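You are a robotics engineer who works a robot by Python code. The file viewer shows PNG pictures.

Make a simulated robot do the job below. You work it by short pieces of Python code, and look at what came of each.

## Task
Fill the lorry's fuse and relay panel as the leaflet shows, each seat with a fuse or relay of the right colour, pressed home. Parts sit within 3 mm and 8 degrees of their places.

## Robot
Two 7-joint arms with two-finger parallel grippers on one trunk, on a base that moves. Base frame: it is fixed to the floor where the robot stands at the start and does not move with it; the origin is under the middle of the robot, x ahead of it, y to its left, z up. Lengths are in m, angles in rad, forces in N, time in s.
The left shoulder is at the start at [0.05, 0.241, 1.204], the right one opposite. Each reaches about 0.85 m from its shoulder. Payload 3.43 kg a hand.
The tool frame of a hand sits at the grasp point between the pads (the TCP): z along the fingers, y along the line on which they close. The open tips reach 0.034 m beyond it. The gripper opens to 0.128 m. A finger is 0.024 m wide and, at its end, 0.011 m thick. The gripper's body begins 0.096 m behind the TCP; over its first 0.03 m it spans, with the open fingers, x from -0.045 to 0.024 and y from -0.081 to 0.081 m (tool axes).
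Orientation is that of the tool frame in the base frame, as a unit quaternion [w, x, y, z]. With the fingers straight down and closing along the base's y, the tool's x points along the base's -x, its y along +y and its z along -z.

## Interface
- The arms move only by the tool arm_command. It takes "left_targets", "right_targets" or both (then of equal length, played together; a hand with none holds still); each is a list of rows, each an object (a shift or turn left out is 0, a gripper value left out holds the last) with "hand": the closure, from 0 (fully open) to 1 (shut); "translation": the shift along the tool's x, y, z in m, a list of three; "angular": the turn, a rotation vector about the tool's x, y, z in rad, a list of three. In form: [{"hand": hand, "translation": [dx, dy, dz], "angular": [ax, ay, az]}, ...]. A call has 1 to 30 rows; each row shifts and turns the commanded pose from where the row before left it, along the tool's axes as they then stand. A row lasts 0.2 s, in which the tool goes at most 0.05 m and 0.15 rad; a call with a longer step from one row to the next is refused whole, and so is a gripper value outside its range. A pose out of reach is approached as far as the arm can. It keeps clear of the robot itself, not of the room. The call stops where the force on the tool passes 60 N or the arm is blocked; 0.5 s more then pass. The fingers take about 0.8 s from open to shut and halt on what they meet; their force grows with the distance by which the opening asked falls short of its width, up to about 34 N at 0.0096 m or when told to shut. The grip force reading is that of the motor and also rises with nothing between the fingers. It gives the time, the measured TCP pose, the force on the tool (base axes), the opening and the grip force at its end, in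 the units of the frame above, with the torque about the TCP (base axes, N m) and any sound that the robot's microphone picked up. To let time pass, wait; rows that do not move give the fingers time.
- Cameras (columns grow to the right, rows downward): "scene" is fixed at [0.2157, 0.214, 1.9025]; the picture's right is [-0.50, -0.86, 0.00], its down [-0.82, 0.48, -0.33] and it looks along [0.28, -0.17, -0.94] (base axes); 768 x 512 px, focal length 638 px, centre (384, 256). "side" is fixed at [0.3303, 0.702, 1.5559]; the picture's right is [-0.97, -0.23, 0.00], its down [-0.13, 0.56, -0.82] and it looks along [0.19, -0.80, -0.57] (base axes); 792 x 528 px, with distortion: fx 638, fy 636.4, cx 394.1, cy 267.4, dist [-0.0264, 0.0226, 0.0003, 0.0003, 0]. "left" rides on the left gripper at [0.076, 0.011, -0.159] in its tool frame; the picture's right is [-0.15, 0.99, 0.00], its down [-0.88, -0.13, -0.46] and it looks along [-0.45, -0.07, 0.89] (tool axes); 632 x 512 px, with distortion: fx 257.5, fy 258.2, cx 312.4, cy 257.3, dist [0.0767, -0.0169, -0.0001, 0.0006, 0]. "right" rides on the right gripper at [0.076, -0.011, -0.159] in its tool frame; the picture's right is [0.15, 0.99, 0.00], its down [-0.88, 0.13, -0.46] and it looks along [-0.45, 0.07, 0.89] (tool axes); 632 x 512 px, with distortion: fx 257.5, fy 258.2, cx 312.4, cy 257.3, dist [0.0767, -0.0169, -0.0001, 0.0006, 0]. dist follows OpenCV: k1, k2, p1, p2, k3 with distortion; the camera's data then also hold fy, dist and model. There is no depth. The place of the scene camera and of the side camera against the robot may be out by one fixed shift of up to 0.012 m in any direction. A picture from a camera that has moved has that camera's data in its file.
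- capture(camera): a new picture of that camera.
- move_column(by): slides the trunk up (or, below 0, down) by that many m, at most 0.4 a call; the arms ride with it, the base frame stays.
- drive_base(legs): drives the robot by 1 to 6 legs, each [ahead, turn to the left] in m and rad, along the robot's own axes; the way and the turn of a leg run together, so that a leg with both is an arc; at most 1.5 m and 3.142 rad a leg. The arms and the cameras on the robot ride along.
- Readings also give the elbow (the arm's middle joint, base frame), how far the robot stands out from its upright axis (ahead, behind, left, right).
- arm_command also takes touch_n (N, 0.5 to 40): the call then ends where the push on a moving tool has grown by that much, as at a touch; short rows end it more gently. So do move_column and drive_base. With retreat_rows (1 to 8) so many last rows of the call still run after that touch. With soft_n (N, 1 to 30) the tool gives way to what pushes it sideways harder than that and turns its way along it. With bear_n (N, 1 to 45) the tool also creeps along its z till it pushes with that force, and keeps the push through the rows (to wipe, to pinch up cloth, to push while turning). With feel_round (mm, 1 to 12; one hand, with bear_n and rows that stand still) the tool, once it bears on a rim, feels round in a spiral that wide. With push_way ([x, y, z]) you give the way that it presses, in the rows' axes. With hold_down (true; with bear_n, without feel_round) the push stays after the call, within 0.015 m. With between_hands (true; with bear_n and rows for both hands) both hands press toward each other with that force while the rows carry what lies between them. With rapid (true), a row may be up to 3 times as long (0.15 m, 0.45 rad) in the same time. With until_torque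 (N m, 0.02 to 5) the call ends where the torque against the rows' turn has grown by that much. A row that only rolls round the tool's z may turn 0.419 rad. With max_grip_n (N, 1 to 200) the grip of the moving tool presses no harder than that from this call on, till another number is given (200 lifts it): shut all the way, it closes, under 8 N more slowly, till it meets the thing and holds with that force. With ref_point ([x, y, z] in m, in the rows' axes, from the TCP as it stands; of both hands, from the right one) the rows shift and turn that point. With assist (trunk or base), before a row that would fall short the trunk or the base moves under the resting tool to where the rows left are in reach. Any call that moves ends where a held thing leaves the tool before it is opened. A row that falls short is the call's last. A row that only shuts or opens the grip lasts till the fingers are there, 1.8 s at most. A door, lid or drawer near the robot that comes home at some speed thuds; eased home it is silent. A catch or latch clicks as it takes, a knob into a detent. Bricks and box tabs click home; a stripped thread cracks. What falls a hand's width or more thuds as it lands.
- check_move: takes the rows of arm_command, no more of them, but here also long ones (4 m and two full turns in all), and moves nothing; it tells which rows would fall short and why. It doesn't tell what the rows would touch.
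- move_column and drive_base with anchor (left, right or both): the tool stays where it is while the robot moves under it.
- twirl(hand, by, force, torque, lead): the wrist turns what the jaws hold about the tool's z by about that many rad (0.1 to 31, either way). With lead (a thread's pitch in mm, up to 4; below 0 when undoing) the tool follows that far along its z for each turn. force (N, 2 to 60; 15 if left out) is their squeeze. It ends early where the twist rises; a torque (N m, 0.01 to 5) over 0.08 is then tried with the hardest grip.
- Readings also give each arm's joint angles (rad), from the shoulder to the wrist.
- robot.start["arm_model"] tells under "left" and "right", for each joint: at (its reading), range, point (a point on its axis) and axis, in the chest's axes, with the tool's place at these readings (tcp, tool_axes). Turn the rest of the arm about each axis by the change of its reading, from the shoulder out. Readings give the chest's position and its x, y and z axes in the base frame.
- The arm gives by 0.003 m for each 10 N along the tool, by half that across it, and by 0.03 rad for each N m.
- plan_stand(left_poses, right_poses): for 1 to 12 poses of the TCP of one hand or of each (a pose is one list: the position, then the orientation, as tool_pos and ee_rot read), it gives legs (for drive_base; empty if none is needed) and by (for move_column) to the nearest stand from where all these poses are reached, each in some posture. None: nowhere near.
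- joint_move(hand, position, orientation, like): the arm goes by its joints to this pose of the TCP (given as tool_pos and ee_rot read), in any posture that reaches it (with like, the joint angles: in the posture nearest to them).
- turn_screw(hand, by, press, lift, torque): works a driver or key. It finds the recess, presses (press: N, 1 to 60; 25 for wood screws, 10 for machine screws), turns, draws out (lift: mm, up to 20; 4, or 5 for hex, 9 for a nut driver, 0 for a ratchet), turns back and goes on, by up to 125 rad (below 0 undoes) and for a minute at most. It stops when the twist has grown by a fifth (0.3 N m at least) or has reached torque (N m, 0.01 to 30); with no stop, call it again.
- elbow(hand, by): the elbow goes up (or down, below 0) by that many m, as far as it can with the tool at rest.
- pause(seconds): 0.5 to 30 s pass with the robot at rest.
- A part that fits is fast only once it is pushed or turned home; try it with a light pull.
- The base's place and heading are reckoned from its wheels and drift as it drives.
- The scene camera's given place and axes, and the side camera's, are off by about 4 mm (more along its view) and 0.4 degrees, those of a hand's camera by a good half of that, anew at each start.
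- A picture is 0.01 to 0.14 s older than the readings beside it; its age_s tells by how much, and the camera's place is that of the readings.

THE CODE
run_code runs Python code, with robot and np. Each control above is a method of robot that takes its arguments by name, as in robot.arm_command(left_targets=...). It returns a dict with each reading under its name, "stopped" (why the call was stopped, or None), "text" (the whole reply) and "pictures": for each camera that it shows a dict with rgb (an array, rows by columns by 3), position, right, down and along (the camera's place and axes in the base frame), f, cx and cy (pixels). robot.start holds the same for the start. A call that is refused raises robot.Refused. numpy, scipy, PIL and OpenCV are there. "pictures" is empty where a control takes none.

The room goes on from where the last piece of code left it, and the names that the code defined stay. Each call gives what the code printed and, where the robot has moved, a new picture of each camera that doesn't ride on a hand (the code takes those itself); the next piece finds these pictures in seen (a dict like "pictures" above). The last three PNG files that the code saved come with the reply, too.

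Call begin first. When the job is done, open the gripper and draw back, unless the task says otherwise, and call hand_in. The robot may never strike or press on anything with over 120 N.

Request:
begin()

```text
The code runs in /workdir/runs/start0.
clock: 0.0
left_tool_pos: [0.2773, 0.1264, 1.2691]
left_ee_rot: [0.0, 0.0, 1.0, 0.0]
left_wrist_force: [-0.1, 0.0, 0.1]
left_ft_torque: [-0.02, 0.02, -0.02]
left_opening: 0.1276
left_gripper_force: 0.0
left_joint angles: [2.224, 0.581, -1.241, 1.868, -0.778, 1.981, -1.583]
left_elbow: [0.2601, 0.3946, 1.3726]
right_tool_pos: [0.3356, -0.1619, 1.1867]
right_ee_rot: [0.0, 0.001, 1.0, 0.001]
right_wrist_force: [0.8, 0.6, 0.1]
right_ft_torque: [-0.01, 0.0, -0.04]
right_opening: 0.1282
right_gripper_force: 0.0
right_joint angles: [1.876, 0.693, -1.152, 1.977, -1.07, 2.011, -1.691]
right_elbow: [0.2862, -0.4246, 1.287]
trunk travel left (down, up): [-0.375, 0.026]
robot x, y, heading: [0.0031, 0.0004, -0.0]
stands out: [0.381, 0.28, 0.461, 0.493]
chest position: [-0.0001, 0.0, 1.2046]
chest axes: [[1.0, 0.0, 0.0], [0.0, 1.0, 0.0], [0.0, 0.0, 1.0]]
at 0 s; pictures: scene, side
```

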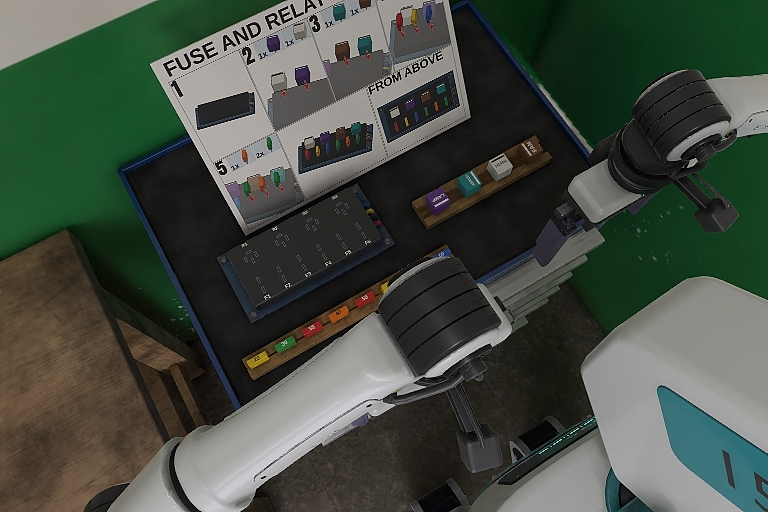

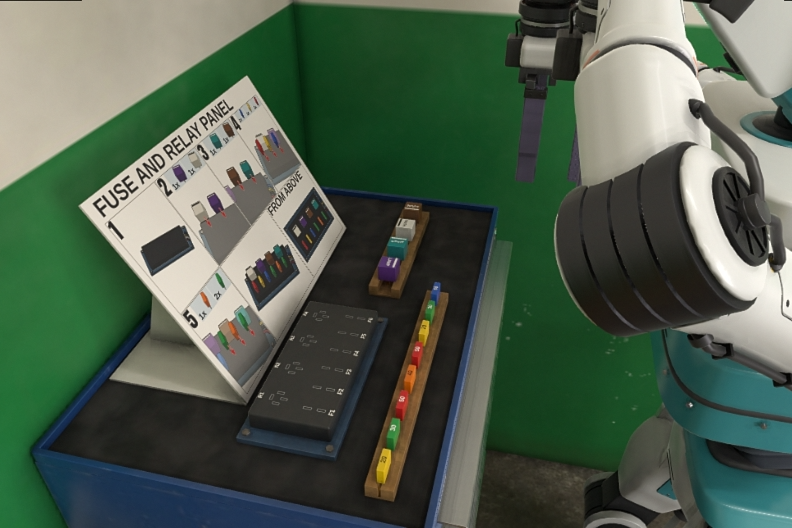

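```python
from PIL import Image
import cv2, os
print(robot.start.keys())
print(robot.start['arm_model'])
def save(pic,name,crop=None,scale=1):
    im=Image.fromarray(pic['rgb'] if isinstance(pic,dict) else pic)
    if crop: im=im.crop(crop)
    if scale!=1: im=im.resize((int(im.width*scale),int(im.height*scale)),Image.LANCZOS)
    im.save(name)
l=robot.capture(camera='left'); r=robot.capture(camera='right')
print(l.keys()); print({k:v for k,v in l['pictures']['left'].items() if k!='rgb'})
save(l['pictures']['left'],'l.png',scale=1.5); save(r['pictures']['right'],'r.png',scale=1.5)
save(robot.start['pictures']['scene'],'s.png',crop=(130,0,570,390),scale=3)
```

```text
dict_keys(['stopped', 'text', 'clock', 'left_tool_pos', 'left_ee_rot', 'left_wrist_force', 'left_ft_torque', 'left_opening', 'left_gripper_force', 'left_joint angles', 'left_elbow', 'right_tool_pos', 'right_ee_rot', 'right_wrist_force', 'right_ft_torque', 'right_opening', 'right_gripper_force', 'right_joint angles', 'right_elbow', 'trunk travel left (down, up)', 'robot x, y, heading', 'stands out', 'chest position', 'chest axes', 'pictures', 'arm_model'])
{'left': {'at': [2.22355, 0.58067, -1.2411, 1.86803, -0.77807, 1.9806, -1.58336], 'range': [[-1.15192, 2.96706], [-0.40143, 2.56563], [-2.56563, 2.56563], [0.03491, 2.51327], [-2.86234, 2.86234], [-2.00713, 2.00713], [-3.00197, 3.00197]], 'point': [[0.05, 0.1767, 0.0], [0.05, 0.2411, 0.0], [0.1118, 0.2922, 0.0472], [0.2602, 0.3954, 0.1689], [0.2753, 0.3132, 0.2202], [0.2777, 0.1261, 0.3016], [0.2777, 0.1261, 0.2466]], 'axis': [[0.0, -1.0, 0.0], [-0.6074, 0.0, 0.7944], [-0.6642, -0.5486, -0.5079], [0.7158, -0.2707, -0.6437], [-0.0116, 0.917, -0.3987], [0.9999, 0.0127, 0.0], [0.0, 0.0002, 1.0]], 'slides': [False, False, False, False, False, False, False], 'tcp':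 [0.2777, 0.1261, 0.0656], 'tool_axes': [[-1.0, -0.0001, 0.0], [-0.0001, 1.0, -0.0002], [0.0, -0.0002, -1.0]]}, 'right': {'at': [1.87571, 0.6922, -1.15227, 1.97711, -1.06971, 2.00992, -1.69087], 'range': [[-1.15192, 2.96706], [-0.40143, 2.56563], [-2.56563, 2.56563], [0.03491, 2.51327], [-2.86234, 2.86234], [-2.00713, 2.00713], [-3.00197, 3.00197]], 'point': [[0.05, -0.1768, 0.0], [0.05, -0.2412, 0.0], [0.1183, -0.3005, 0.0215], [0.2863, -0.4249, 0.0829], [0.3137, -0.3449, 0.1325], [0.3359, -0.1616, 0.2193], [0.3359, -0.1616, 0.1643]], 'axis': [[0.0, -1.0, 0.0], [0.3002, 0.0, -0.9539], [0.7343, -0.6382, 0.2311], [-0.5217, -0.3129, 0.7937], [0.1087, 0.8984, 0.4256], [-0.9928, 0.1201, -0.0001], [0.0001, 0.0004, -1.0]], 'slides': [False, False, False, False, False, False, False], 'tcp': [0.3359, -0.1615, -0.0167], 'tool_axes': [[-1.0, 0.0004, -0.0001], [0.0004, 1.0, 0.0004], [0.0001, 0.0004, -1.0]]}}
dict_keys(['stopped', 'text', 'taken', 'pictures'])
{'position': array([0.201 , 0.137 , 1.4277]), 'right': array([ 0.1464,  0.9892, -0.0016]), 'down': array([ 0.8807, -0.1296,  0.4555]), 'along': array([ 0.4504, -0.068 , -0.8902]), 'f': 257.5, 'cx': 312.4, 'cy': 257.3, 'fy': 258.2, 'dist': array([ 0.0767, -0.0169, -0.0001,  0.0006,  0.    ]), 'model': 'radial', 'age_s': 0.02}
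at 0 s; pictures: l.png, r.png, s.png
```

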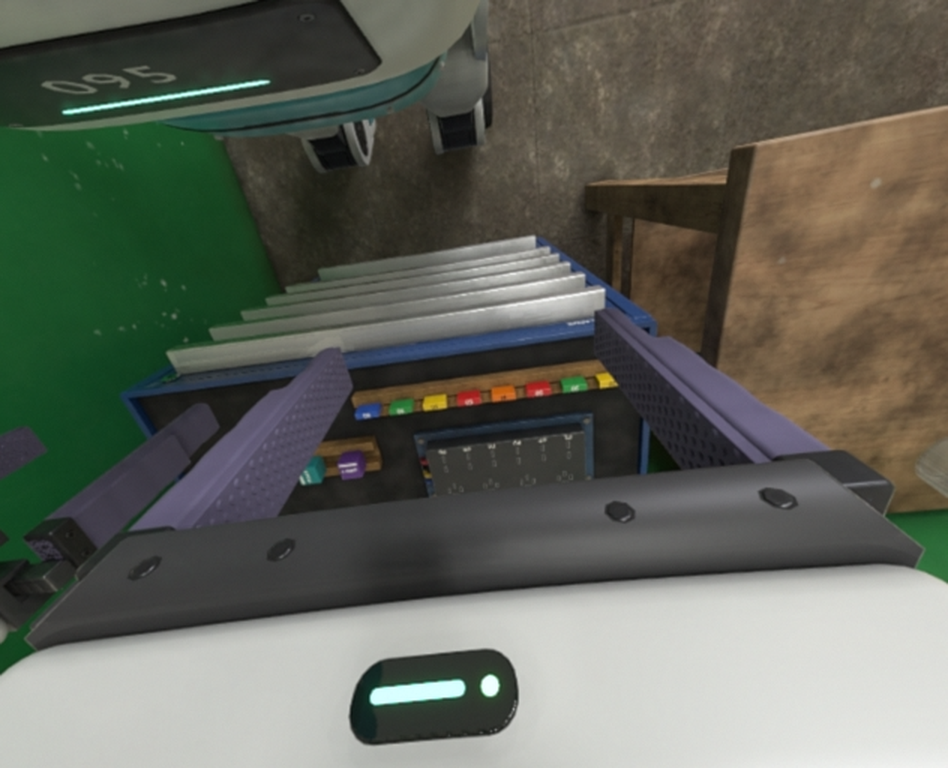

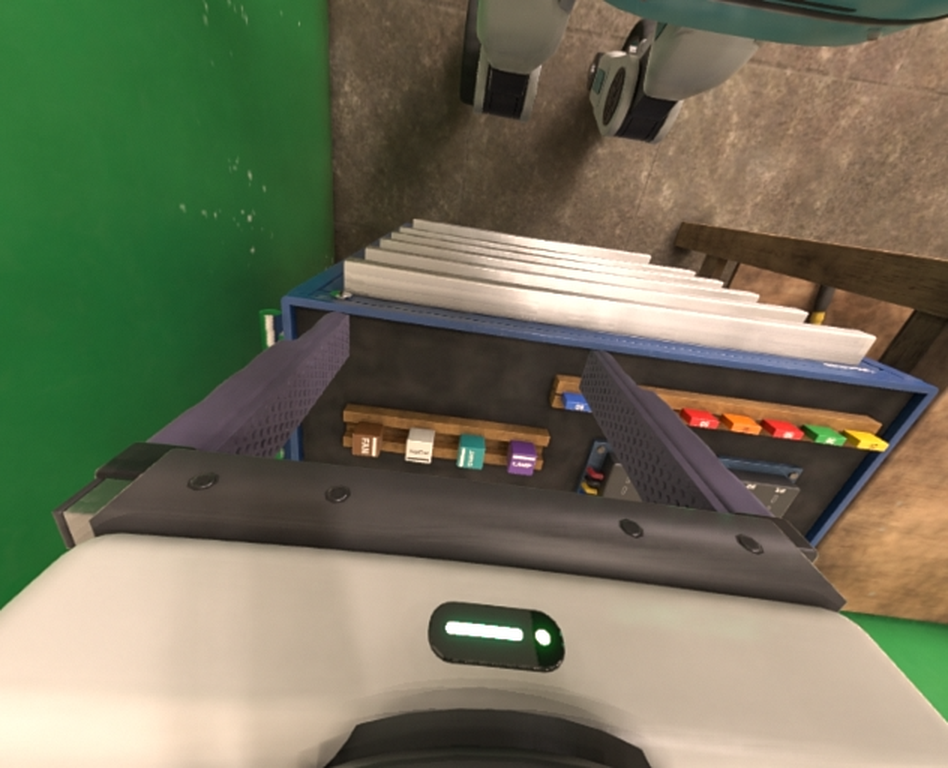

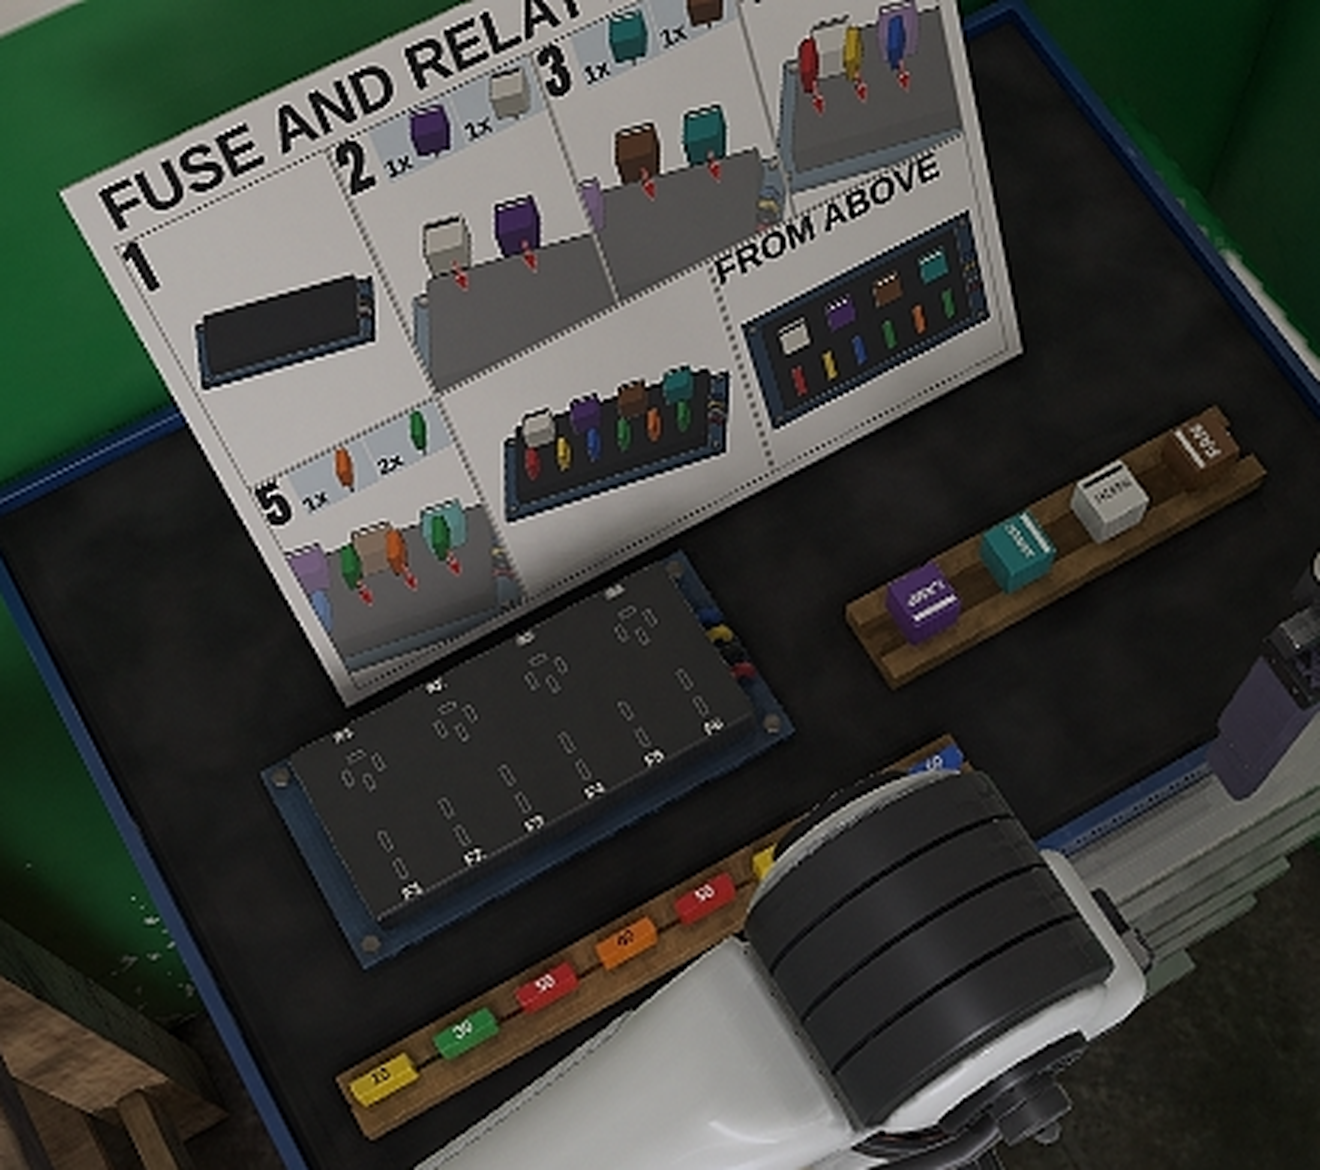

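```python
from scipy.spatial.transform import Rotation as Rot
from scipy.optimize import least_squares
np.set_printoptions(precision=4,suppress=True,linewidth=150)
S0=robot.start['pictures']
for k in S0: print({a:b for a,b in S0[k].items() if a!='rgb'})
def Kd(p):
    return np.array([[p['f'],0,p['cx']],[0,p.get('fy',p['f']),p['cy']],[0,0,1.]]), np.array(p.get('dist',np.zeros(5)),float)
def Rcam(p):
    M=np.array([p['right'],p['down'],p['along']],float).T
    u,s,vt=np.linalg.svd(M); return u@vt
def ray(p,uv):
    K,d=Kd(p)
    n=cv2.undistortPointsIter(np.array([[uv]],float),K,d,None,None,(3,100,1e-10))[0,0]
    v=Rcam(p)@np.array([n[0],n[1],1.]); return np.array(p['position'],float),v/np.linalg.norm(v)
def proj(p,X):
    K,d=Kd(p); X=np.atleast_2d(np.array(X,float))
    Xc=(X-np.array(p['position']))@Rcam(p)
    uv,_=cv2.projectPoints(Xc,np.zeros(3),np.zeros(3),K,d); return uv[:,0]
def onz(p,uv,z):
    o,v=ray(p,uv); return o+v*(z-o[2])/v[2]
def tri(obs):
    A=np.zeros((3,3));b=np.zeros(3)
    for p,uv in obs:
        o,v=ray(p,uv); M=np.eye(3)-np.outer(v,v); A+=M;b+=M@o
    X=np.linalg.solve(A,b)
    return X,[proj(p,X)[0]-np.array(uv) for p,uv in obs]
save(S0['scene'],'a.png',crop=(280,0,480,170),scale=7)
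save(S0['scene'],'b.png',crop=(400,120,570,240),scale=8)
save(S0['side'],'c.png',crop=(220,180,480,520),scale=4)
```

```text
{'position': array([0.2157, 0.214 , 1.9025]), 'right': array([-0.5047, -0.8633,  0.    ]), 'down': array([-0.8157,  0.4768, -0.3276]), 'along': array([ 0.2828, -0.1653, -0.9448]), 'f': 637.8, 'cx': 384.0, 'cy': 256.0, 'age_s': 0.103}
{'position': array([ 0.2608, -0.1727,  1.3473]), 'right': array([-0.1447,  0.9895,  0.    ]), 'down': array([0.8805, 0.1288, 0.4562]), 'along': array([ 0.4513,  0.066 , -0.8898]), 'f': 257.5, 'cx': 312.4, 'cy': 257.3, 'fy': 258.2, 'dist': array([ 0.0767, -0.0169, -0.0001,  0.0006,  0.    ]), 'model': 'radial', 'age_s': 0.029}
{'position': array([0.201 , 0.137 , 1.4277]), 'right': array([ 0.1464,  0.9892, -0.0016]), 'down': array([ 0.8807, -0.1296,  0.4555]), 'along': array([ 0.4504, -0.068 , -0.8902]), 'f': 257.5, 'cx': 312.4, 'cy': 257.3, 'fy': 258.2, 'dist': array([ 0.0767, -0.0169, -0.0001,  0.0006,  0.    ]), 'model': 'radial', 'age_s': 0.02}
{'position': array([0.3303, 0.702 , 1.5559]), 'right': array([-0.9726, -0.2324,  0.    ]), 'down': array([-0.1336,  0.5592, -0.8182]), 'along': array([ 0.1902, -0.7958, -0.575 ]), 'f': 638.0, 'cx': 394.1, 'cy': 267.4, 'fy': 636.4, 'dist': array([-0.0264,  0.0226,  0.0003,  0.0003,  0.    ]), 'model': 'radial', 'age_s': 0.062}
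at 0 s; pictures: a.png, b.png, c.png
```

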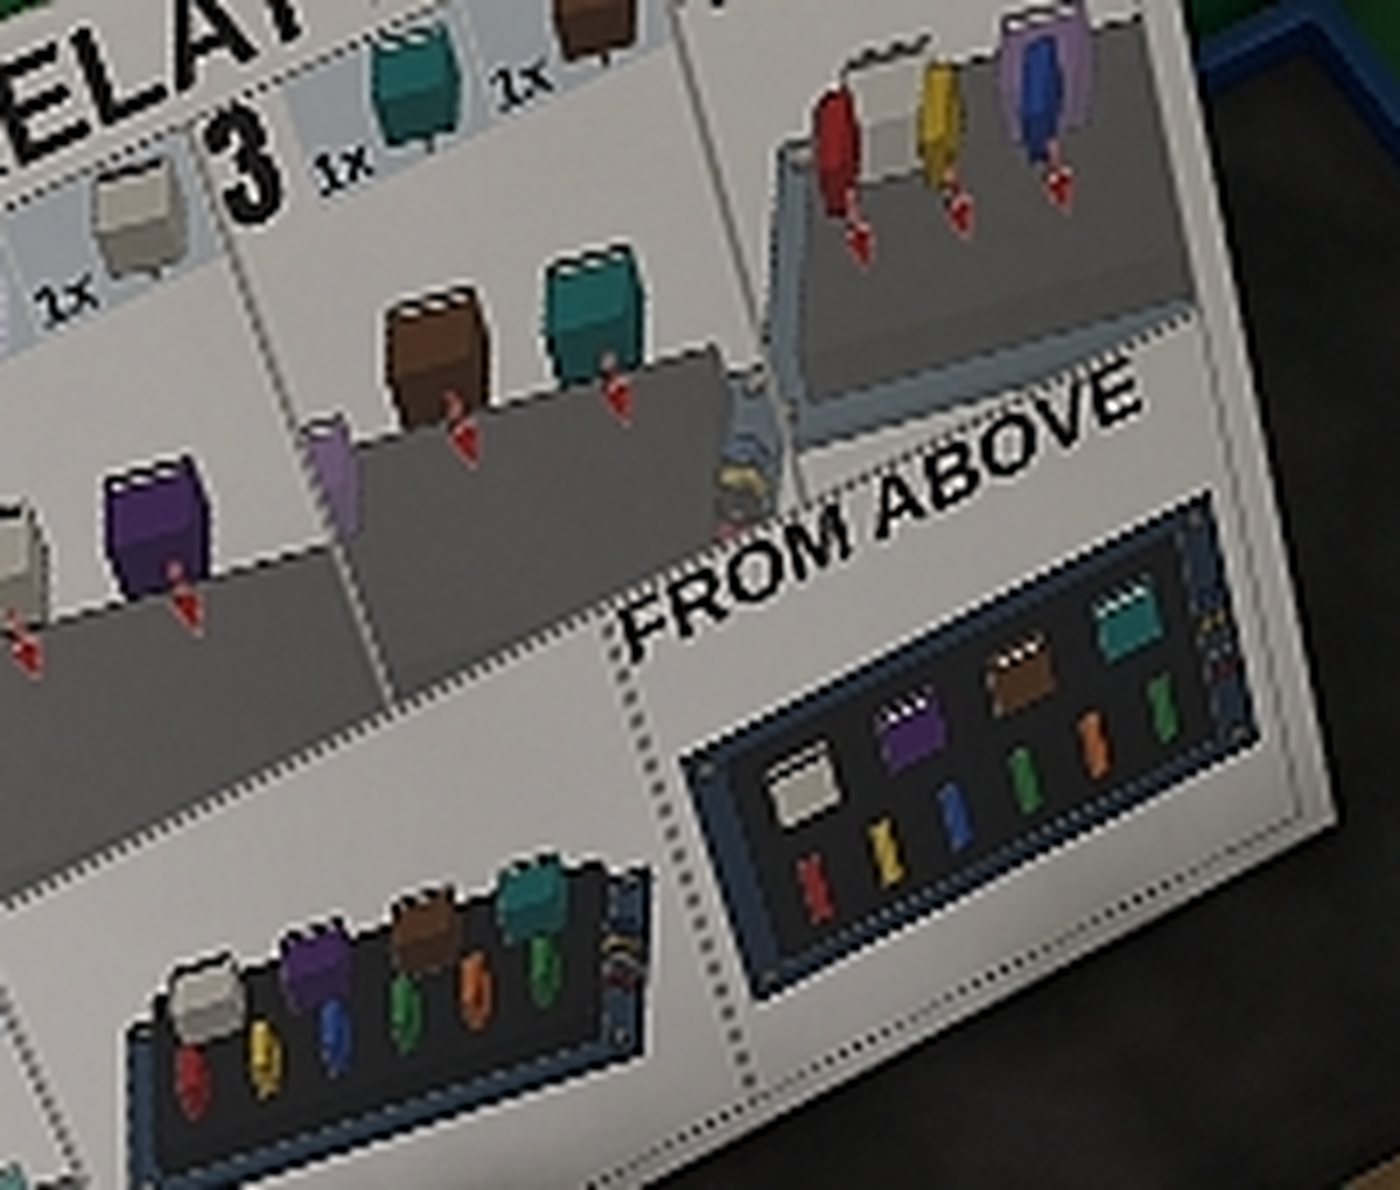

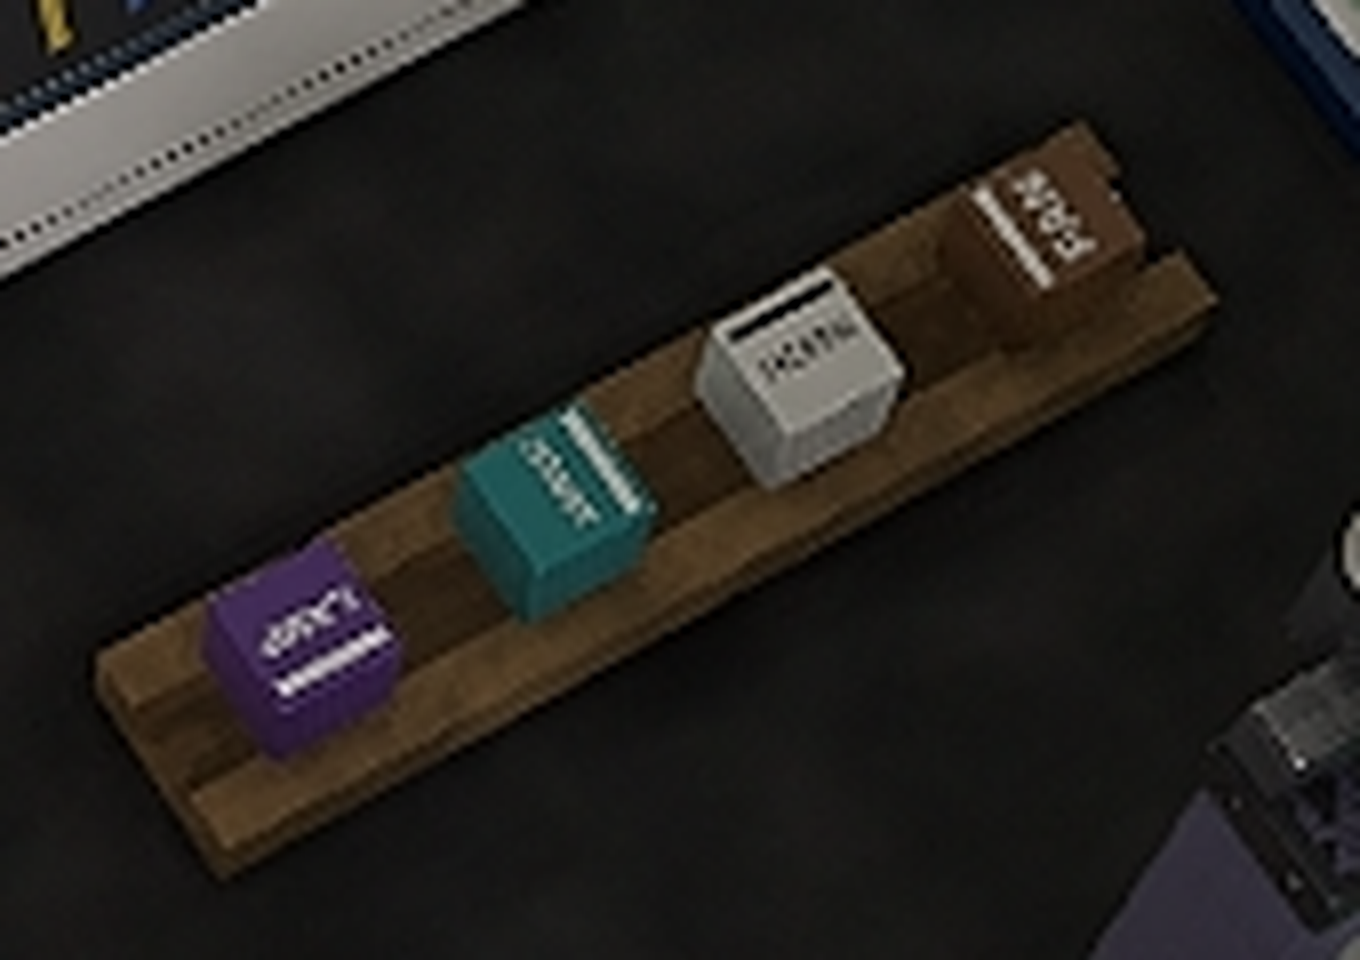

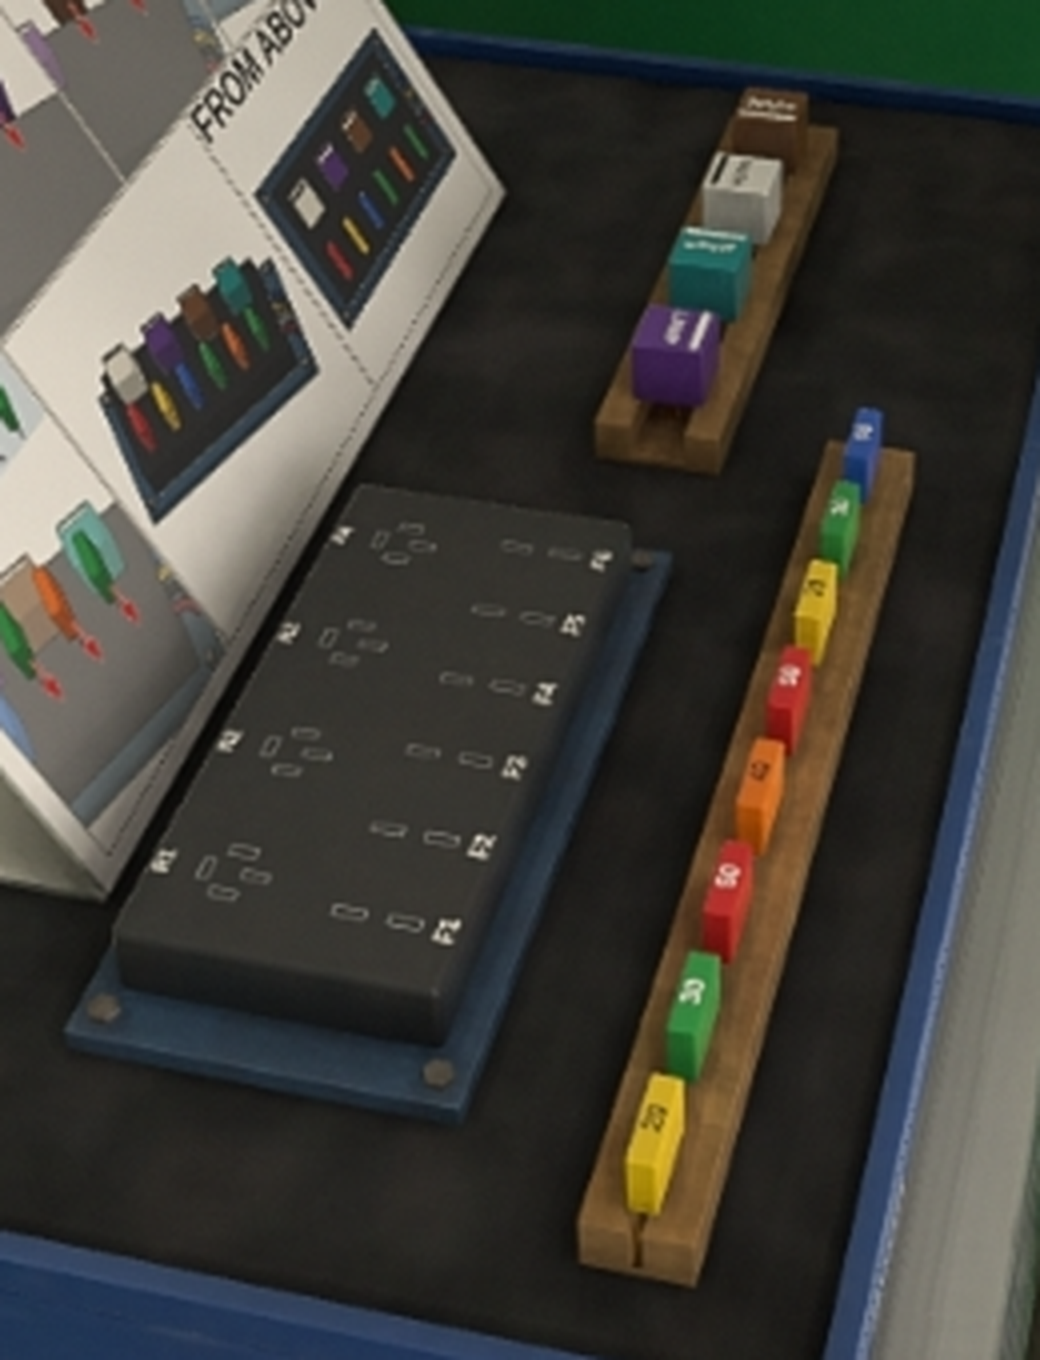

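```python
sc,sd=S0['scene'],S0['side']
def s3(u,v): return ((u+0.5)/3-0.5+130,(v+.5)/3-.5)
def c4(u,v): return ((u+.5)/4-.5+220,(v+.5)/4-.5+180)
pts={'boltFL':((281,777),(104,1008)),'boltNL':((370,943),(438,1073)),'boltNR':((772,723),(643,558)),
'F1':((411,890),(446,931)),'F6':((713,725),(601,558)),'R1':((344,735),(162,860)),'R4':((614,592),(342,535)),
'y20':((381,1077),(654,1118)),'g30':((463,1030),(692,992)),'r50':((544,983),(728,876)),'o40':((625,938),(761,770)),'r50b':((704,893),(790,675)),'blue':((934,763),(863,431)),
'lamp':((925,595),(680,326)),'teal':((1020,545),(712,246)),'horn':((1112,493),(742,172)),'fan':((1203,443),(772,106)),
'leafBL':((348,708),(108,900)),'leafBR':((1023,352),(506,192))}
for k,(a,b) in pts.items():
    X,e=tri([(sc,s3(*a)),(sd,c4(*b))]); print(k,X,np.round(e,1).tolist())
print(tri([(sc,(150,63)),(sd,(80,205))]))
print(tri([(sc,(118,169)),(sd,(32,450))]))
```

```text
boltFL [0.6102 0.2666 0.9823] [[0.3, 0.4], [-0.6, -0.3]]
boltNL [0.5097 0.2663 0.9823] [[0.2, 0.5], [-0.6, -0.3]]
boltNR [0.5095 0.0366 0.9834] [[0.1, 0.3], [-0.3, -0.1]]
F1 [0.5158 0.236  1.006 ] [[0.2, 0.4], [-0.6, -0.3]]
F6 [0.5159 0.0671 1.0068] [[0.2, 0.3], [-0.4, -0.1]]
R1 [0.6051 0.2286 1.005 ] [[0.1, 0.2], [-0.3, -0.1]]
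R4 [0.6052 0.0746 1.0057] [[0.1, 0.2], [-0.3, -0.1]]
y20 [0.441  0.2889 1.0109] [[0.1, 0.1], [-0.2, -0.1]]
g30 [0.4413 0.2456 1.011 ] [[0.1, 0.2], [-0.2, -0.1]]
r50 [0.4414 0.2021 1.0117] [[0.2, 0.4], [-0.5, -0.2]]
o40 [0.4412 0.1583 1.0122] [[0.1, 0.3], [-0.4, -0.1]]
r50b [0.4415 0.1147 1.0119] [[0.2, 0.3], [-0.4, -0.2]]
blue [ 0.442  -0.0161  1.0123] [[0.1, 0.2], [-0.2, -0.1]]
lamp [ 0.5194 -0.0587  1.0168] [[0.1, 0.3], [-0.3, -0.1]]
teal [ 0.5197 -0.1156  1.0163] [[-0.1, -0.2], [0.2, 0.1]]
horn [ 0.5205 -0.1725  1.0166] [[-0.1, -0.2], [0.2, 0.1]]
fan [ 0.5205 -0.2298  1.0161] [[0.0, 0.0], [-0.0, -0.0]]
leafBL [0.6308 0.2206 0.9735] [[0.3, 0.4], [-0.6, -0.2]]
leafBR [ 0.6302 -0.195   0.9783] [[0.1, 0.1], [-0.1, -0.1]]
(array([0.7807, 0.2193, 1.2323]), [array([0.7083, 0.7549]), array([-1.1039, -0.5617])])
(array([0.8334, 0.3465, 0.9808]), [array([0.5078, 0.5465]), array([-1.0151, -0.3552])])
at 0 s; pictures: none, as the robot has not moved
```

```python
import time
ST={'last':robot.start}
def q2R(q): return Rot.from_quat([q[1],q[2],q[3],q[0]]).as_matrix()
def R2q(R):
    q=Rot.from_matrix(R).as_quat(); return [q[3],q[0],q[1],q[2]]
def Rd(yaw,tilt=0,roll=0):
    return Rot.from_euler('z',yaw,degrees=True).as_matrix()@np.diag([-1.,1,-1])@Rot.from_euler('y',tilt,degrees=True).as_matrix()@Rot.from_euler('x',roll,degrees=True).as_matrix()
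def pose(h,r=None):
    r=r or ST['last']; return np.array(r[h+'_tool_pos'],float),q2R(r[h+'_ee_rot'])
def mkrows(p0,R0,p1,R1,step=0.03,astep=0.12,n=None,hand=None,rv=None):
    if rv is None: rv=Rot.from_matrix(R0.T@R1).as_rotvec()
    if n is None: n=max(1,int(np.ceil(max(np.linalg.norm(p1-p0)/step,np.linalg.norm(rv)/astep))))
    rows=[];R=R0.copy()
    for i in range(n):
        row={'translation':(R.T@(p1-p0)/n).tolist(),'angular':(rv/n).tolist()}
        if hand is not None: row['hand']=hand
        rows.append(row); R=R@Rot.from_rotvec(rv/n).as_matrix()
    return rows
def cmd(h,rows,**kw):
    r=robot.arm_command(**{h+'_targets':rows},**kw); ST['last']=r
    if r['stopped']: print('STOPPED',r['stopped'])
    return r
def yawof(R): return np.degrees(np.arctan2(-R[0,1],R[1,1]))
def show(h,r=None):
    r=r or ST['last']; p,R=pose(h,r)
    print(h,'t',r['clock'],'p',p,'yaw %.2f'%yawof(R),'z',R[:,2],'F',r[h+'_wrist_force'],'T',r[h+'_ft_torque'],'open',r[h+'_opening'],'g',r[h+'_gripper_force'])
def goto(h,p,R=None,step=0.03,astep=0.12,hand=None,**kw):
    p0,R0=pose(h); R=R0 if R is None else R
    rows=mkrows(p0,R0,np.array(p,float),R,step,astep,hand=hand)
    for i in range(0,len(rows),30):
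        r=cmd(h,rows[i:i+30],**kw)
        if r['stopped']: break
    return r
def chk(h,wps):
    p0,R0=pose(h); rows=[]
    for p,R in wps:
        rows+=mkrows(p0,R0,np.array(p,float),R,n=2); p0,R0=np.array(p,float),R
    return robot.check_move(**{h+'_targets':rows})['text']
for nm,p in [('R1',[.587,.229,1.04]),('R4',[.587,.075,1.04]),('f0',[.441,.245,1.03]),('f7',[.441,-.016,1.03]),('lamp',[.52,-.059,1.035]),('fan',[.52,-.23,1.035])]:
    for yaw in (0,90,-90):
        print(nm,yaw,'L:',chk('left',[([p[0],p[1],1.15],Rd(yaw)),(p,Rd(yaw))])[:200])
```

```text
R1 0 L: every row is in reach
R1 90 L: every row is in reach
R1 -90 L: left hand would fall short: row 2, 3, 4 (row 2: joint 6, 7 at its end (1 is at the shoulder); short by 0.151 m and 0.681 rad; another posture of the arm reaches the last pose; with assist the robot lo
R4 0 L: every row is in reach
R4 90 L: every row is in reach
R4 -90 L: left hand would fall short: row 2, 3, 4 (row 2: joint 6, 7 at its end (1 is at the shoulder); short by 0.127 m and 0.593 rad; another posture of the arm reaches the last pose; with assist the robot lo
f0 0 L: every row is in reach
f0 90 L: every row is in reach
f0 -90 L: left hand would fall short: row 2, 3, 4 (row 2: joint 6, 7 at its end (1 is at the shoulder); short by 0.079 m and 0.524 rad; another posture of the arm reaches the last pose; with assist the robot lo
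f7 0 L: every row is in reach
f7 90 L: every row is in reach
f7 -90 L: left hand would fall short: row 2, 3, 4 (row 2: joint 6, 7 at its end (1 is at the shoulder); short by 0.045 m and 0.279 rad; another posture of the arm reaches the last pose; with assist the robot lo
lamp 0 L: every row is in reach
lamp 90 L: every row is in reach
lamp -90 L: left hand would fall short: row 2, 3, 4 (row 2: joint 6, 7 at its end (1 is at the shoulder); short by 0.093 m and 0.436 rad; another posture of the arm reaches the last pose; with assist the robot lo
fan 0 L: left hand would fall short: row 2, 3, 4 (row 2: the arm would meet the robot's body; short by 0.146 m and 0.0 rad; no clear posture reaches the last pose from here; it does with the tool turned by [-0
fan 90 L: left hand would fall short: row 2, 3, 4 (row 2: the arm would meet the other arm; short by 0.219 m and 0.785 rad; no clear posture reaches the last pose from here; it does with the tool turned by [-0.
fan -90 L: left hand would fall short: row 2, 3, 4 (row 2: joint 7 at its end (1 is at the shoulder); short by 0.145 m and 0.506 rad; no clear posture reaches the last pose from here; it does with the tool turne
at 0 s; pictures: scene, side
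```

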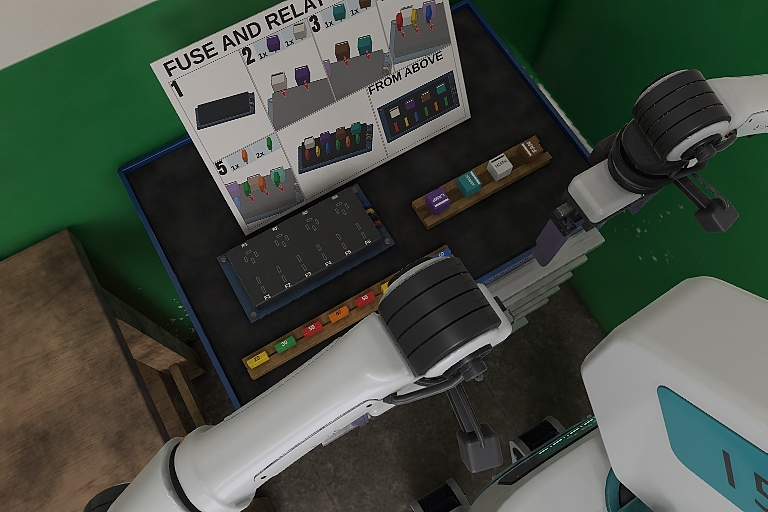

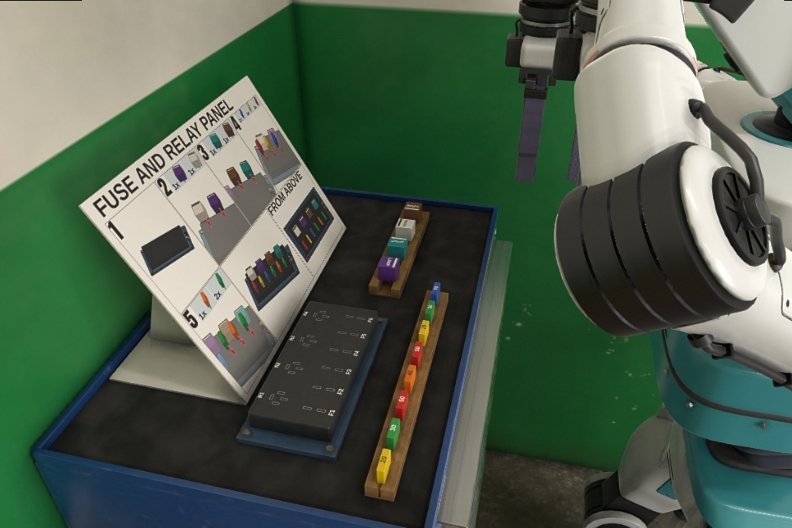

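```python
def P(p,yaw): return list(p)+R2q(Rd(yaw))
L=[P([.52,-.23,1.035],90),P([.52,-.23,1.12],90),P([.52,-.172,1.035],0),P([.52,-.172,1.12],0),P([.52,-.116,1.035],0),P([.52,-.059,1.035],180),P([.587,.229,1.04],0),P([.587,.075,1.04],0),P([.587,.075,1.04],90),P([.441,.245,1.03],90),P([.441,-.016,1.03],90),P([.535,.236,1.04],0)]
print(robot.plan_stand(left_poses=L))
print(robot.plan_stand(left_poses=L[2:]))
pr=S0['right']; pl=S0['left']
print('wheel1',tri([(pr,(505/1.5,116/1.5)),(pl,(340/1.5,168/1.5))]))
print('wheel2',tri([(pr,(635/1.5,138/1.5)),(pl,(455/1.5,150/1.5))]))
print('handle top R',tri([(pr,(345/1.5,262/1.5)),(pl,(167/1.5,352/1.5))]))
print('handle top L',tri([(pr,(872/1.5,335/1.5)),(pl,(604/1.5,290/1.5))]))
print('handle bot R',tri([(pr,(414/1.5,220/1.5)),(pl,(320/1.5,270/1.5))]))
print('handle bot L',tri([(pr,(650/1.5,255/1.5)),(pl,(535/1.5,237/1.5))]))
print('wall floor',onz(pr,(332/1.5,100/1.5),0),onz(pr,(332/1.5,240/1.5),0))
print('table',tri([(pr,(680/1.5,224/1.5)),(pl,(588/1.5,185/1.5))]), tri([(sc,(68,230)),(pl,(735/1.5,520/1.5))]))
```

```text
{'stopped': None, 'text': 'legs: [[0.0, -1.571], [0.15, 0.0], [0.0, 1.047]]\nby: 0.0', 'legs': [[0.0, -1.571], [0.15, 0.0], [0.0, 1.047]], 'by': 0.0, 'pictures': {}}
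{'stopped': None, 'text': 'legs: [[0.0, -1.571], [0.075, 0.0], [0.0, 1.047]]\nby: 0.0', 'legs': [[0.0, -1.571], [0.075, 0.0], [0.0, 1.047]], 'by': 0.0, 'pictures': {}}
wheel1 (array([ 0.142 , -0.1241,  0.4866]), [array([ 0.0643, -3.0812]), array([1.0778, 2.3409])])
wheel2 (array([0.1437, 0.1176, 0.4883]), [array([ 0.4884, -2.6547]), array([0.6329, 2.2128])])
handle top R (array([ 0.3445, -0.2866,  0.9379]), [array([-0.1817, -2.1586]), array([0.7862, 1.4694])])
handle top L (array([0.3496, 0.2937, 0.9154]), [array([ 0.3446, -1.4385]), array([0.1997, 1.2172])])
handle bot R (array([ 0.3488, -0.2903,  0.3448]), [array([-0.076 , -1.3783]), array([0.4832, 1.0933])])
handle bot L (array([0.3489, 0.2903, 0.3366]), [array([ 0.1688, -0.9744]), array([0.1791, 0.8896])])
wall floor [ 0.1231 -0.5745  0.    ] [ 0.4846 -0.5869  0.    ]
table (array([ 0.2748,  0.5299, -0.0577]), [array([ 0.5209, -2.0961]), array([0.228 , 2.0529])]) (array([0.7811, 0.4831, 0.9385]), [array([-5.7221, 15.3829]), array([-7.7674,  7.3342])])
at 0 s; pictures: scene, side
```

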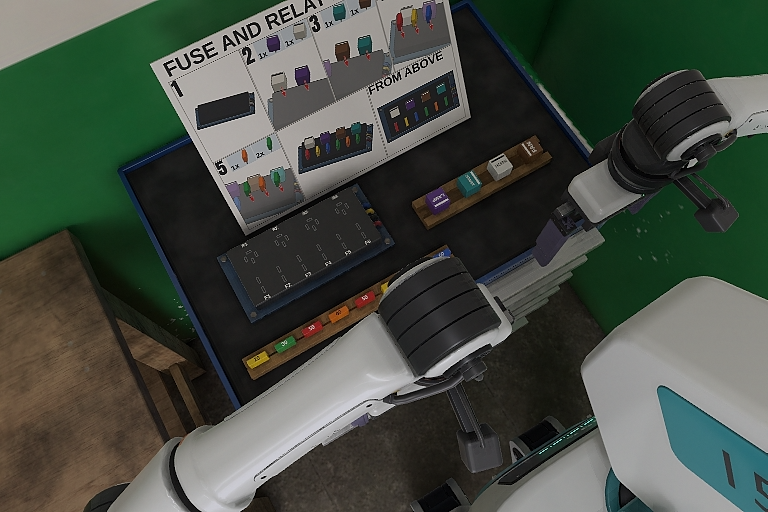

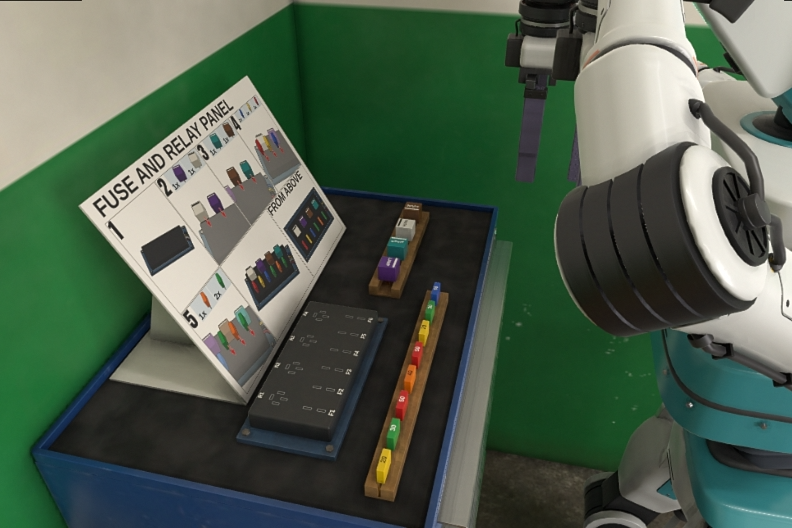

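```python
W={'fan':([.52,-.23,1.035],90),'fanup':([.52,-.23,1.11],90),'horn':([.52,-.172,1.035],0),'hornup':([.52,-.172,1.11],0),'teal':([.52,-.116,1.035],0),'lamp':([.52,-.059,1.035],180),'R1':([.587,.229,1.04],0),'R4':([.587,.075,1.04],0),'R4b':([.587,.075,1.04],90),'f1':([.441,.245,1.03],90),'f7':([.441,-.016,1.03],90),'F1':([.535,.236,1.04],0)}
def rel(p,yaw,st):
    Rz=Rot.from_euler('z',st[2],degrees=True).as_matrix()
    q=Rz.T@(np.array(p)-np.array([st[0],st[1],0])); return P(q,yaw-st[2])
t=time.time()
for st in [(0.06,0,0),(0.1,0,0),(0.13,0,0),(0.05,0,-15),(0.05,0,-30),(0.08,0,-15),(0.08,-0.03,-20),(0.1,-0.03,-20),(0.06,-0.03,-30)]:
    r=robot.plan_stand(left_poses=[rel(p,y,st) for p,y in W.values()])
    print(st,r.get('legs'),r.get('by'),round(time.time()-t))
```

```text
(0.06, 0, 0) [[0.0, -1.571], [0.15, 0.0], [0.0, 1.309]] 0.0 0
(0.1, 0, 0) [[0.0, -1.571], [0.15, 0.0], [0.0, 1.571]] 0.0 0
(0.13, 0, 0) [[0.0, -1.571], [0.075, 0.0], [0.0, 1.309]] 0.0 1
(0.05, 0, -15) [[0.0, -1.571], [0.075, 0.0], [0.0, 1.309]] 0.0 1
(0.05, 0, -30) [[0.0, -1.571], [0.075, 0.0], [0.0, 1.571]] 0.0 1
(0.08, 0, -15) [[0.0, -1.571], [0.15, 0.0], [0.0, 1.571]] 0.0 1
(0.08, -0.03, -20) [[0.0, -1.571], [0.075, 0.0], [0.0, 1.571]] 0.0 1
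(0.1, -0.03, -20) [[0.0, -1.571], [0.075, 0.0], [0.0, 1.571]] 0.0 1
(0.06, -0.03, -30) [] 0.0 2
at 0 s; pictures: scene, side
```

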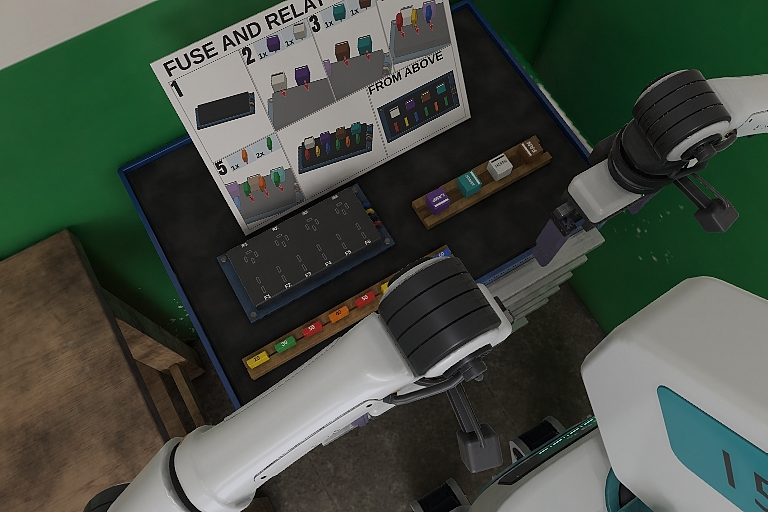

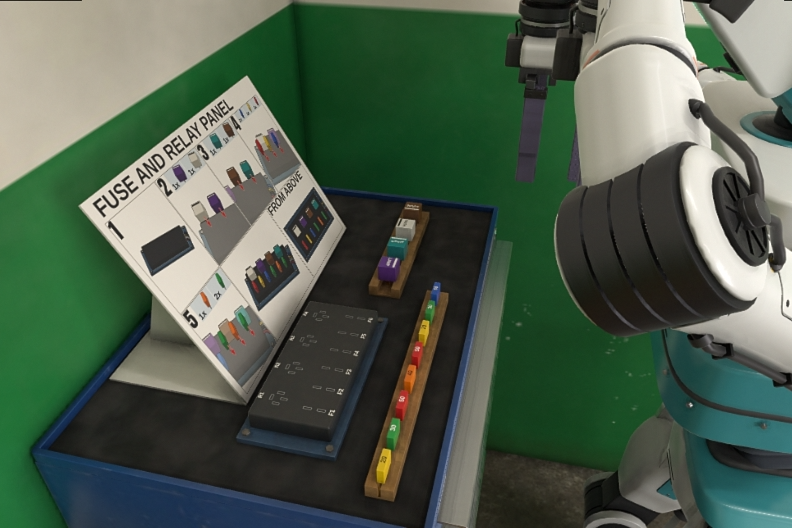

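```python
WR={'fan90':([.52,-.23,1.035],90),'fan0':([.52,-.23,1.035],0),'horn':([.52,-.172,1.035],0),'teal':([.52,-.116,1.035],-90),'lamp':([.52,-.059,1.035],0),'R1':([.587,.229,1.04],0),'R2':([.587,.177,1.04],0),'R3':([.587,.126,1.04],0),'R3b':([.587,.126,1.04],-90),'R4':([.587,.075,1.04],0)}
for st in [(0,0,0),(0.06,0,0),(0.1,0,0),(0.05,0,-15),(0.05,0,-30),(0.06,0,-40),(0.08,-0.03,-20),(0.06,-0.03,-30),(0.08,0,25)]:
    a=[k for k,(p,y) in W.items() if (lambda r:r['legs']!=[] )(robot.plan_stand(left_poses=[rel(p,y,st)]))]
    b=[k for k,(p,y) in WR.items() if (lambda r:r['legs']!=[] )(robot.plan_stand(right_poses=[rel(p,y,st)]))]
    print(st,'left misses',a,'| right misses',b)
```

```text
(0, 0, 0) left misses ['fan', 'fanup', 'horn', 'hornup', 'teal', 'lamp', 'R1', 'R4', 'R4b'] | right misses ['lamp', 'R1', 'R2', 'R3', 'R3b', 'R4']
(0.06, 0, 0) left misses ['fan', 'fanup', 'horn', 'hornup', 'teal', 'lamp', 'R4', 'R4b'] | right misses ['R1', 'R2', 'R3', 'R3b', 'R4']
(0.1, 0, 0) left misses ['fan', 'fanup', 'horn', 'hornup', 'teal'] | right misses ['R1', 'R2', 'R3', 'R3b', 'R4']
(0.05, 0, -15) left misses ['fan', 'fanup', 'horn', 'hornup'] | right misses ['teal', 'lamp', 'R1', 'R2', 'R3', 'R3b', 'R4']
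(0.05, 0, -30) left misses ['fan', 'fanup'] | right misses ['fan90', 'fan0', 'horn', 'teal', 'lamp', 'R1', 'R2', 'R3', 'R3b', 'R4']
(0.06, 0, -40) left misses [] | right misses ['fan90', 'fan0', 'horn', 'teal', 'lamp', 'R1', 'R2', 'R3', 'R3b', 'R4']
(0.08, -0.03, -20) left misses ['fan', 'fanup'] | right misses ['teal', 'lamp', 'R1', 'R2', 'R3', 'R3b', 'R4']
(0.06, -0.03, -30) left misses ['fanup'] | right misses ['fan90', 'fan0', 'horn', 'teal', 'lamp', 'R1', 'R2', 'R3', 'R3b', 'R4']
(0.08, 0, 25) left misses ['fan', 'fanup', 'horn', 'hornup', 'teal', 'lamp', 'R1', 'R4', 'R4b', 'f7', 'F1'] | right misses ['R1', 'R2']
at 0 s; pictures: scene, side
```

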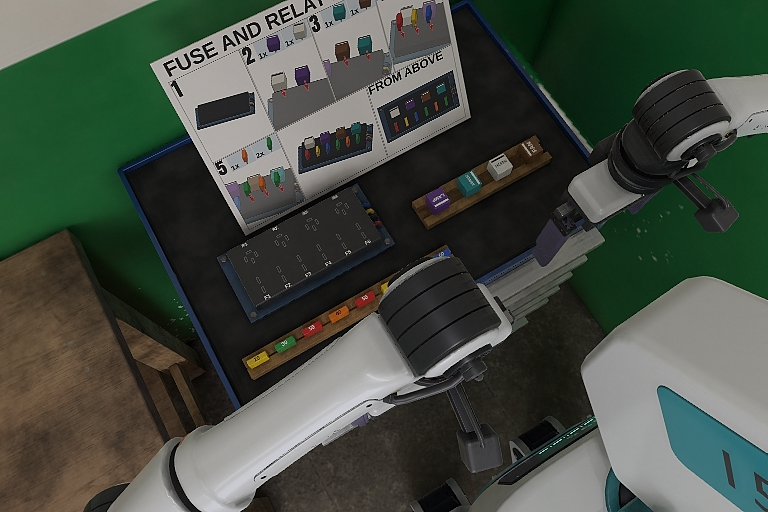

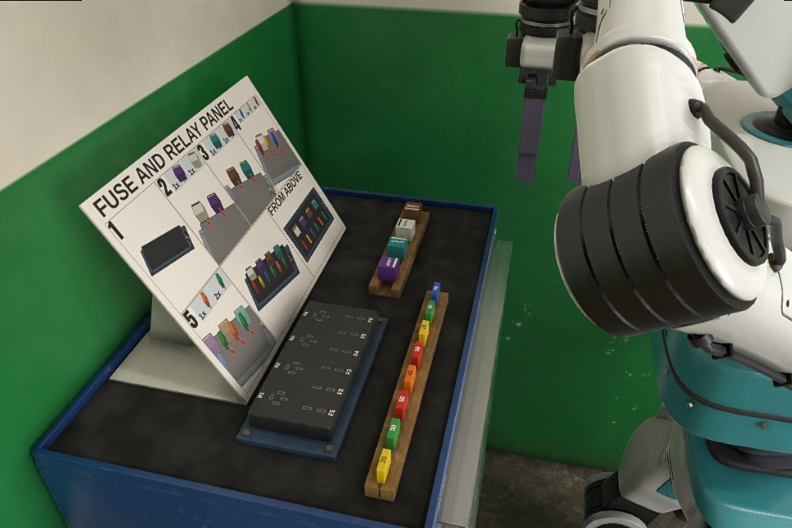

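```python
AM=robot.start['arm_model']
def fk(h,q):
    m=AM[h]; T=np.eye(4); pts=[]
    for i in range(7):
        a=np.array(m['axis'][i]);a/=np.linalg.norm(a);p=np.array(m['point'][i])
        pts.append(T[:3,:3]@p+T[:3,3])
        R=Rot.from_rotvec(a*(q[i]-m['at'][i])).as_matrix(); Ti=np.eye(4);Ti[:3,:3]=R;Ti[:3,3]=p-R@p; T=T@Ti
    return T[:3,:3]@np.array(m['tcp'])+T[:3,3], T[:3,:3]@np.array(m['tool_axes']).T, np.array(pts)
ch=np.array([0,0,1.2046])
q0=np.array(robot.start['right_joint angles'])
for q in [q0,[0,0,0,0.1,0,0,0],[0,0.2,0,0.5,0,0,0],[0.3,0.2,0,1.5,0,0,0],[-0.3,0.2,0,1.5,0,0,0],[1.5,0,0,1.5,0,0,0]]:
    p,R,pts=fk('right',q); print(np.array(q),'tcp',p+ch,'z',R[:,2],'elb',pts[3]+ch,'wr',pts[5]+ch)
for tgt in ([.34,-.12,1.16],[.34,-.08,1.14],[.30,-.1,1.14]):
    print(chk('right',[(tgt,Rd(0))]))
```

```text
[ 1.876  0.693 -1.152  1.977 -1.07   2.011 -1.691] tcp [ 0.336  -0.162   1.1881] z [ 0.0007 -0.0002 -1.    ] elb [ 0.2861 -0.4251  1.2875] wr [ 0.3359 -0.1619  1.4241]
[0.  0.  0.  0.1 0.  0.  0. ] tcp [ 0.1036 -0.2412  0.3594] z [ 0.0999 -0.0001 -0.995 ] elb [ 0.07   -0.2412  0.8947] wr [ 0.08   -0.2412  0.5942]
[0.  0.2 0.  0.5 0.  0.  0. ] tcp [ 0.3094 -0.3981  0.4304] z [ 0.4794 -0.1744 -0.8601] elb [ 0.07   -0.3027  0.9008] wr [ 0.1962 -0.3569  0.6334]
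[0.3 0.2 0.  1.5 0.  0.  0. ] tcp [ 0.6851 -0.3142  1.0237] z [ 0.9734 -0.0141  0.2286] elb [ 0.1589 -0.3027  0.9203] wr [ 0.4553 -0.3109  0.9697]
[-0.3  0.2  0.   1.5  0.   0.   0. ] tcp [ 0.472  -0.3142  0.6967] z [ 0.9325 -0.0141 -0.361 ] elb [-0.0207 -0.3027  0.9085] wr [ 0.2519 -0.3109  0.7819]
[1.5 0.  0.  1.5 0.  0.  0. ] tcp [ 0.4561 -0.2412  1.7304] z [ 0.1411 -0.0001  0.99  ] elb [ 0.3606 -0.2412  1.2026] wr [ 0.4228 -0.2412  1.4968]
every row is in reach
every row is in reach
every row is in reach
at 0 s; pictures: scene, side
```

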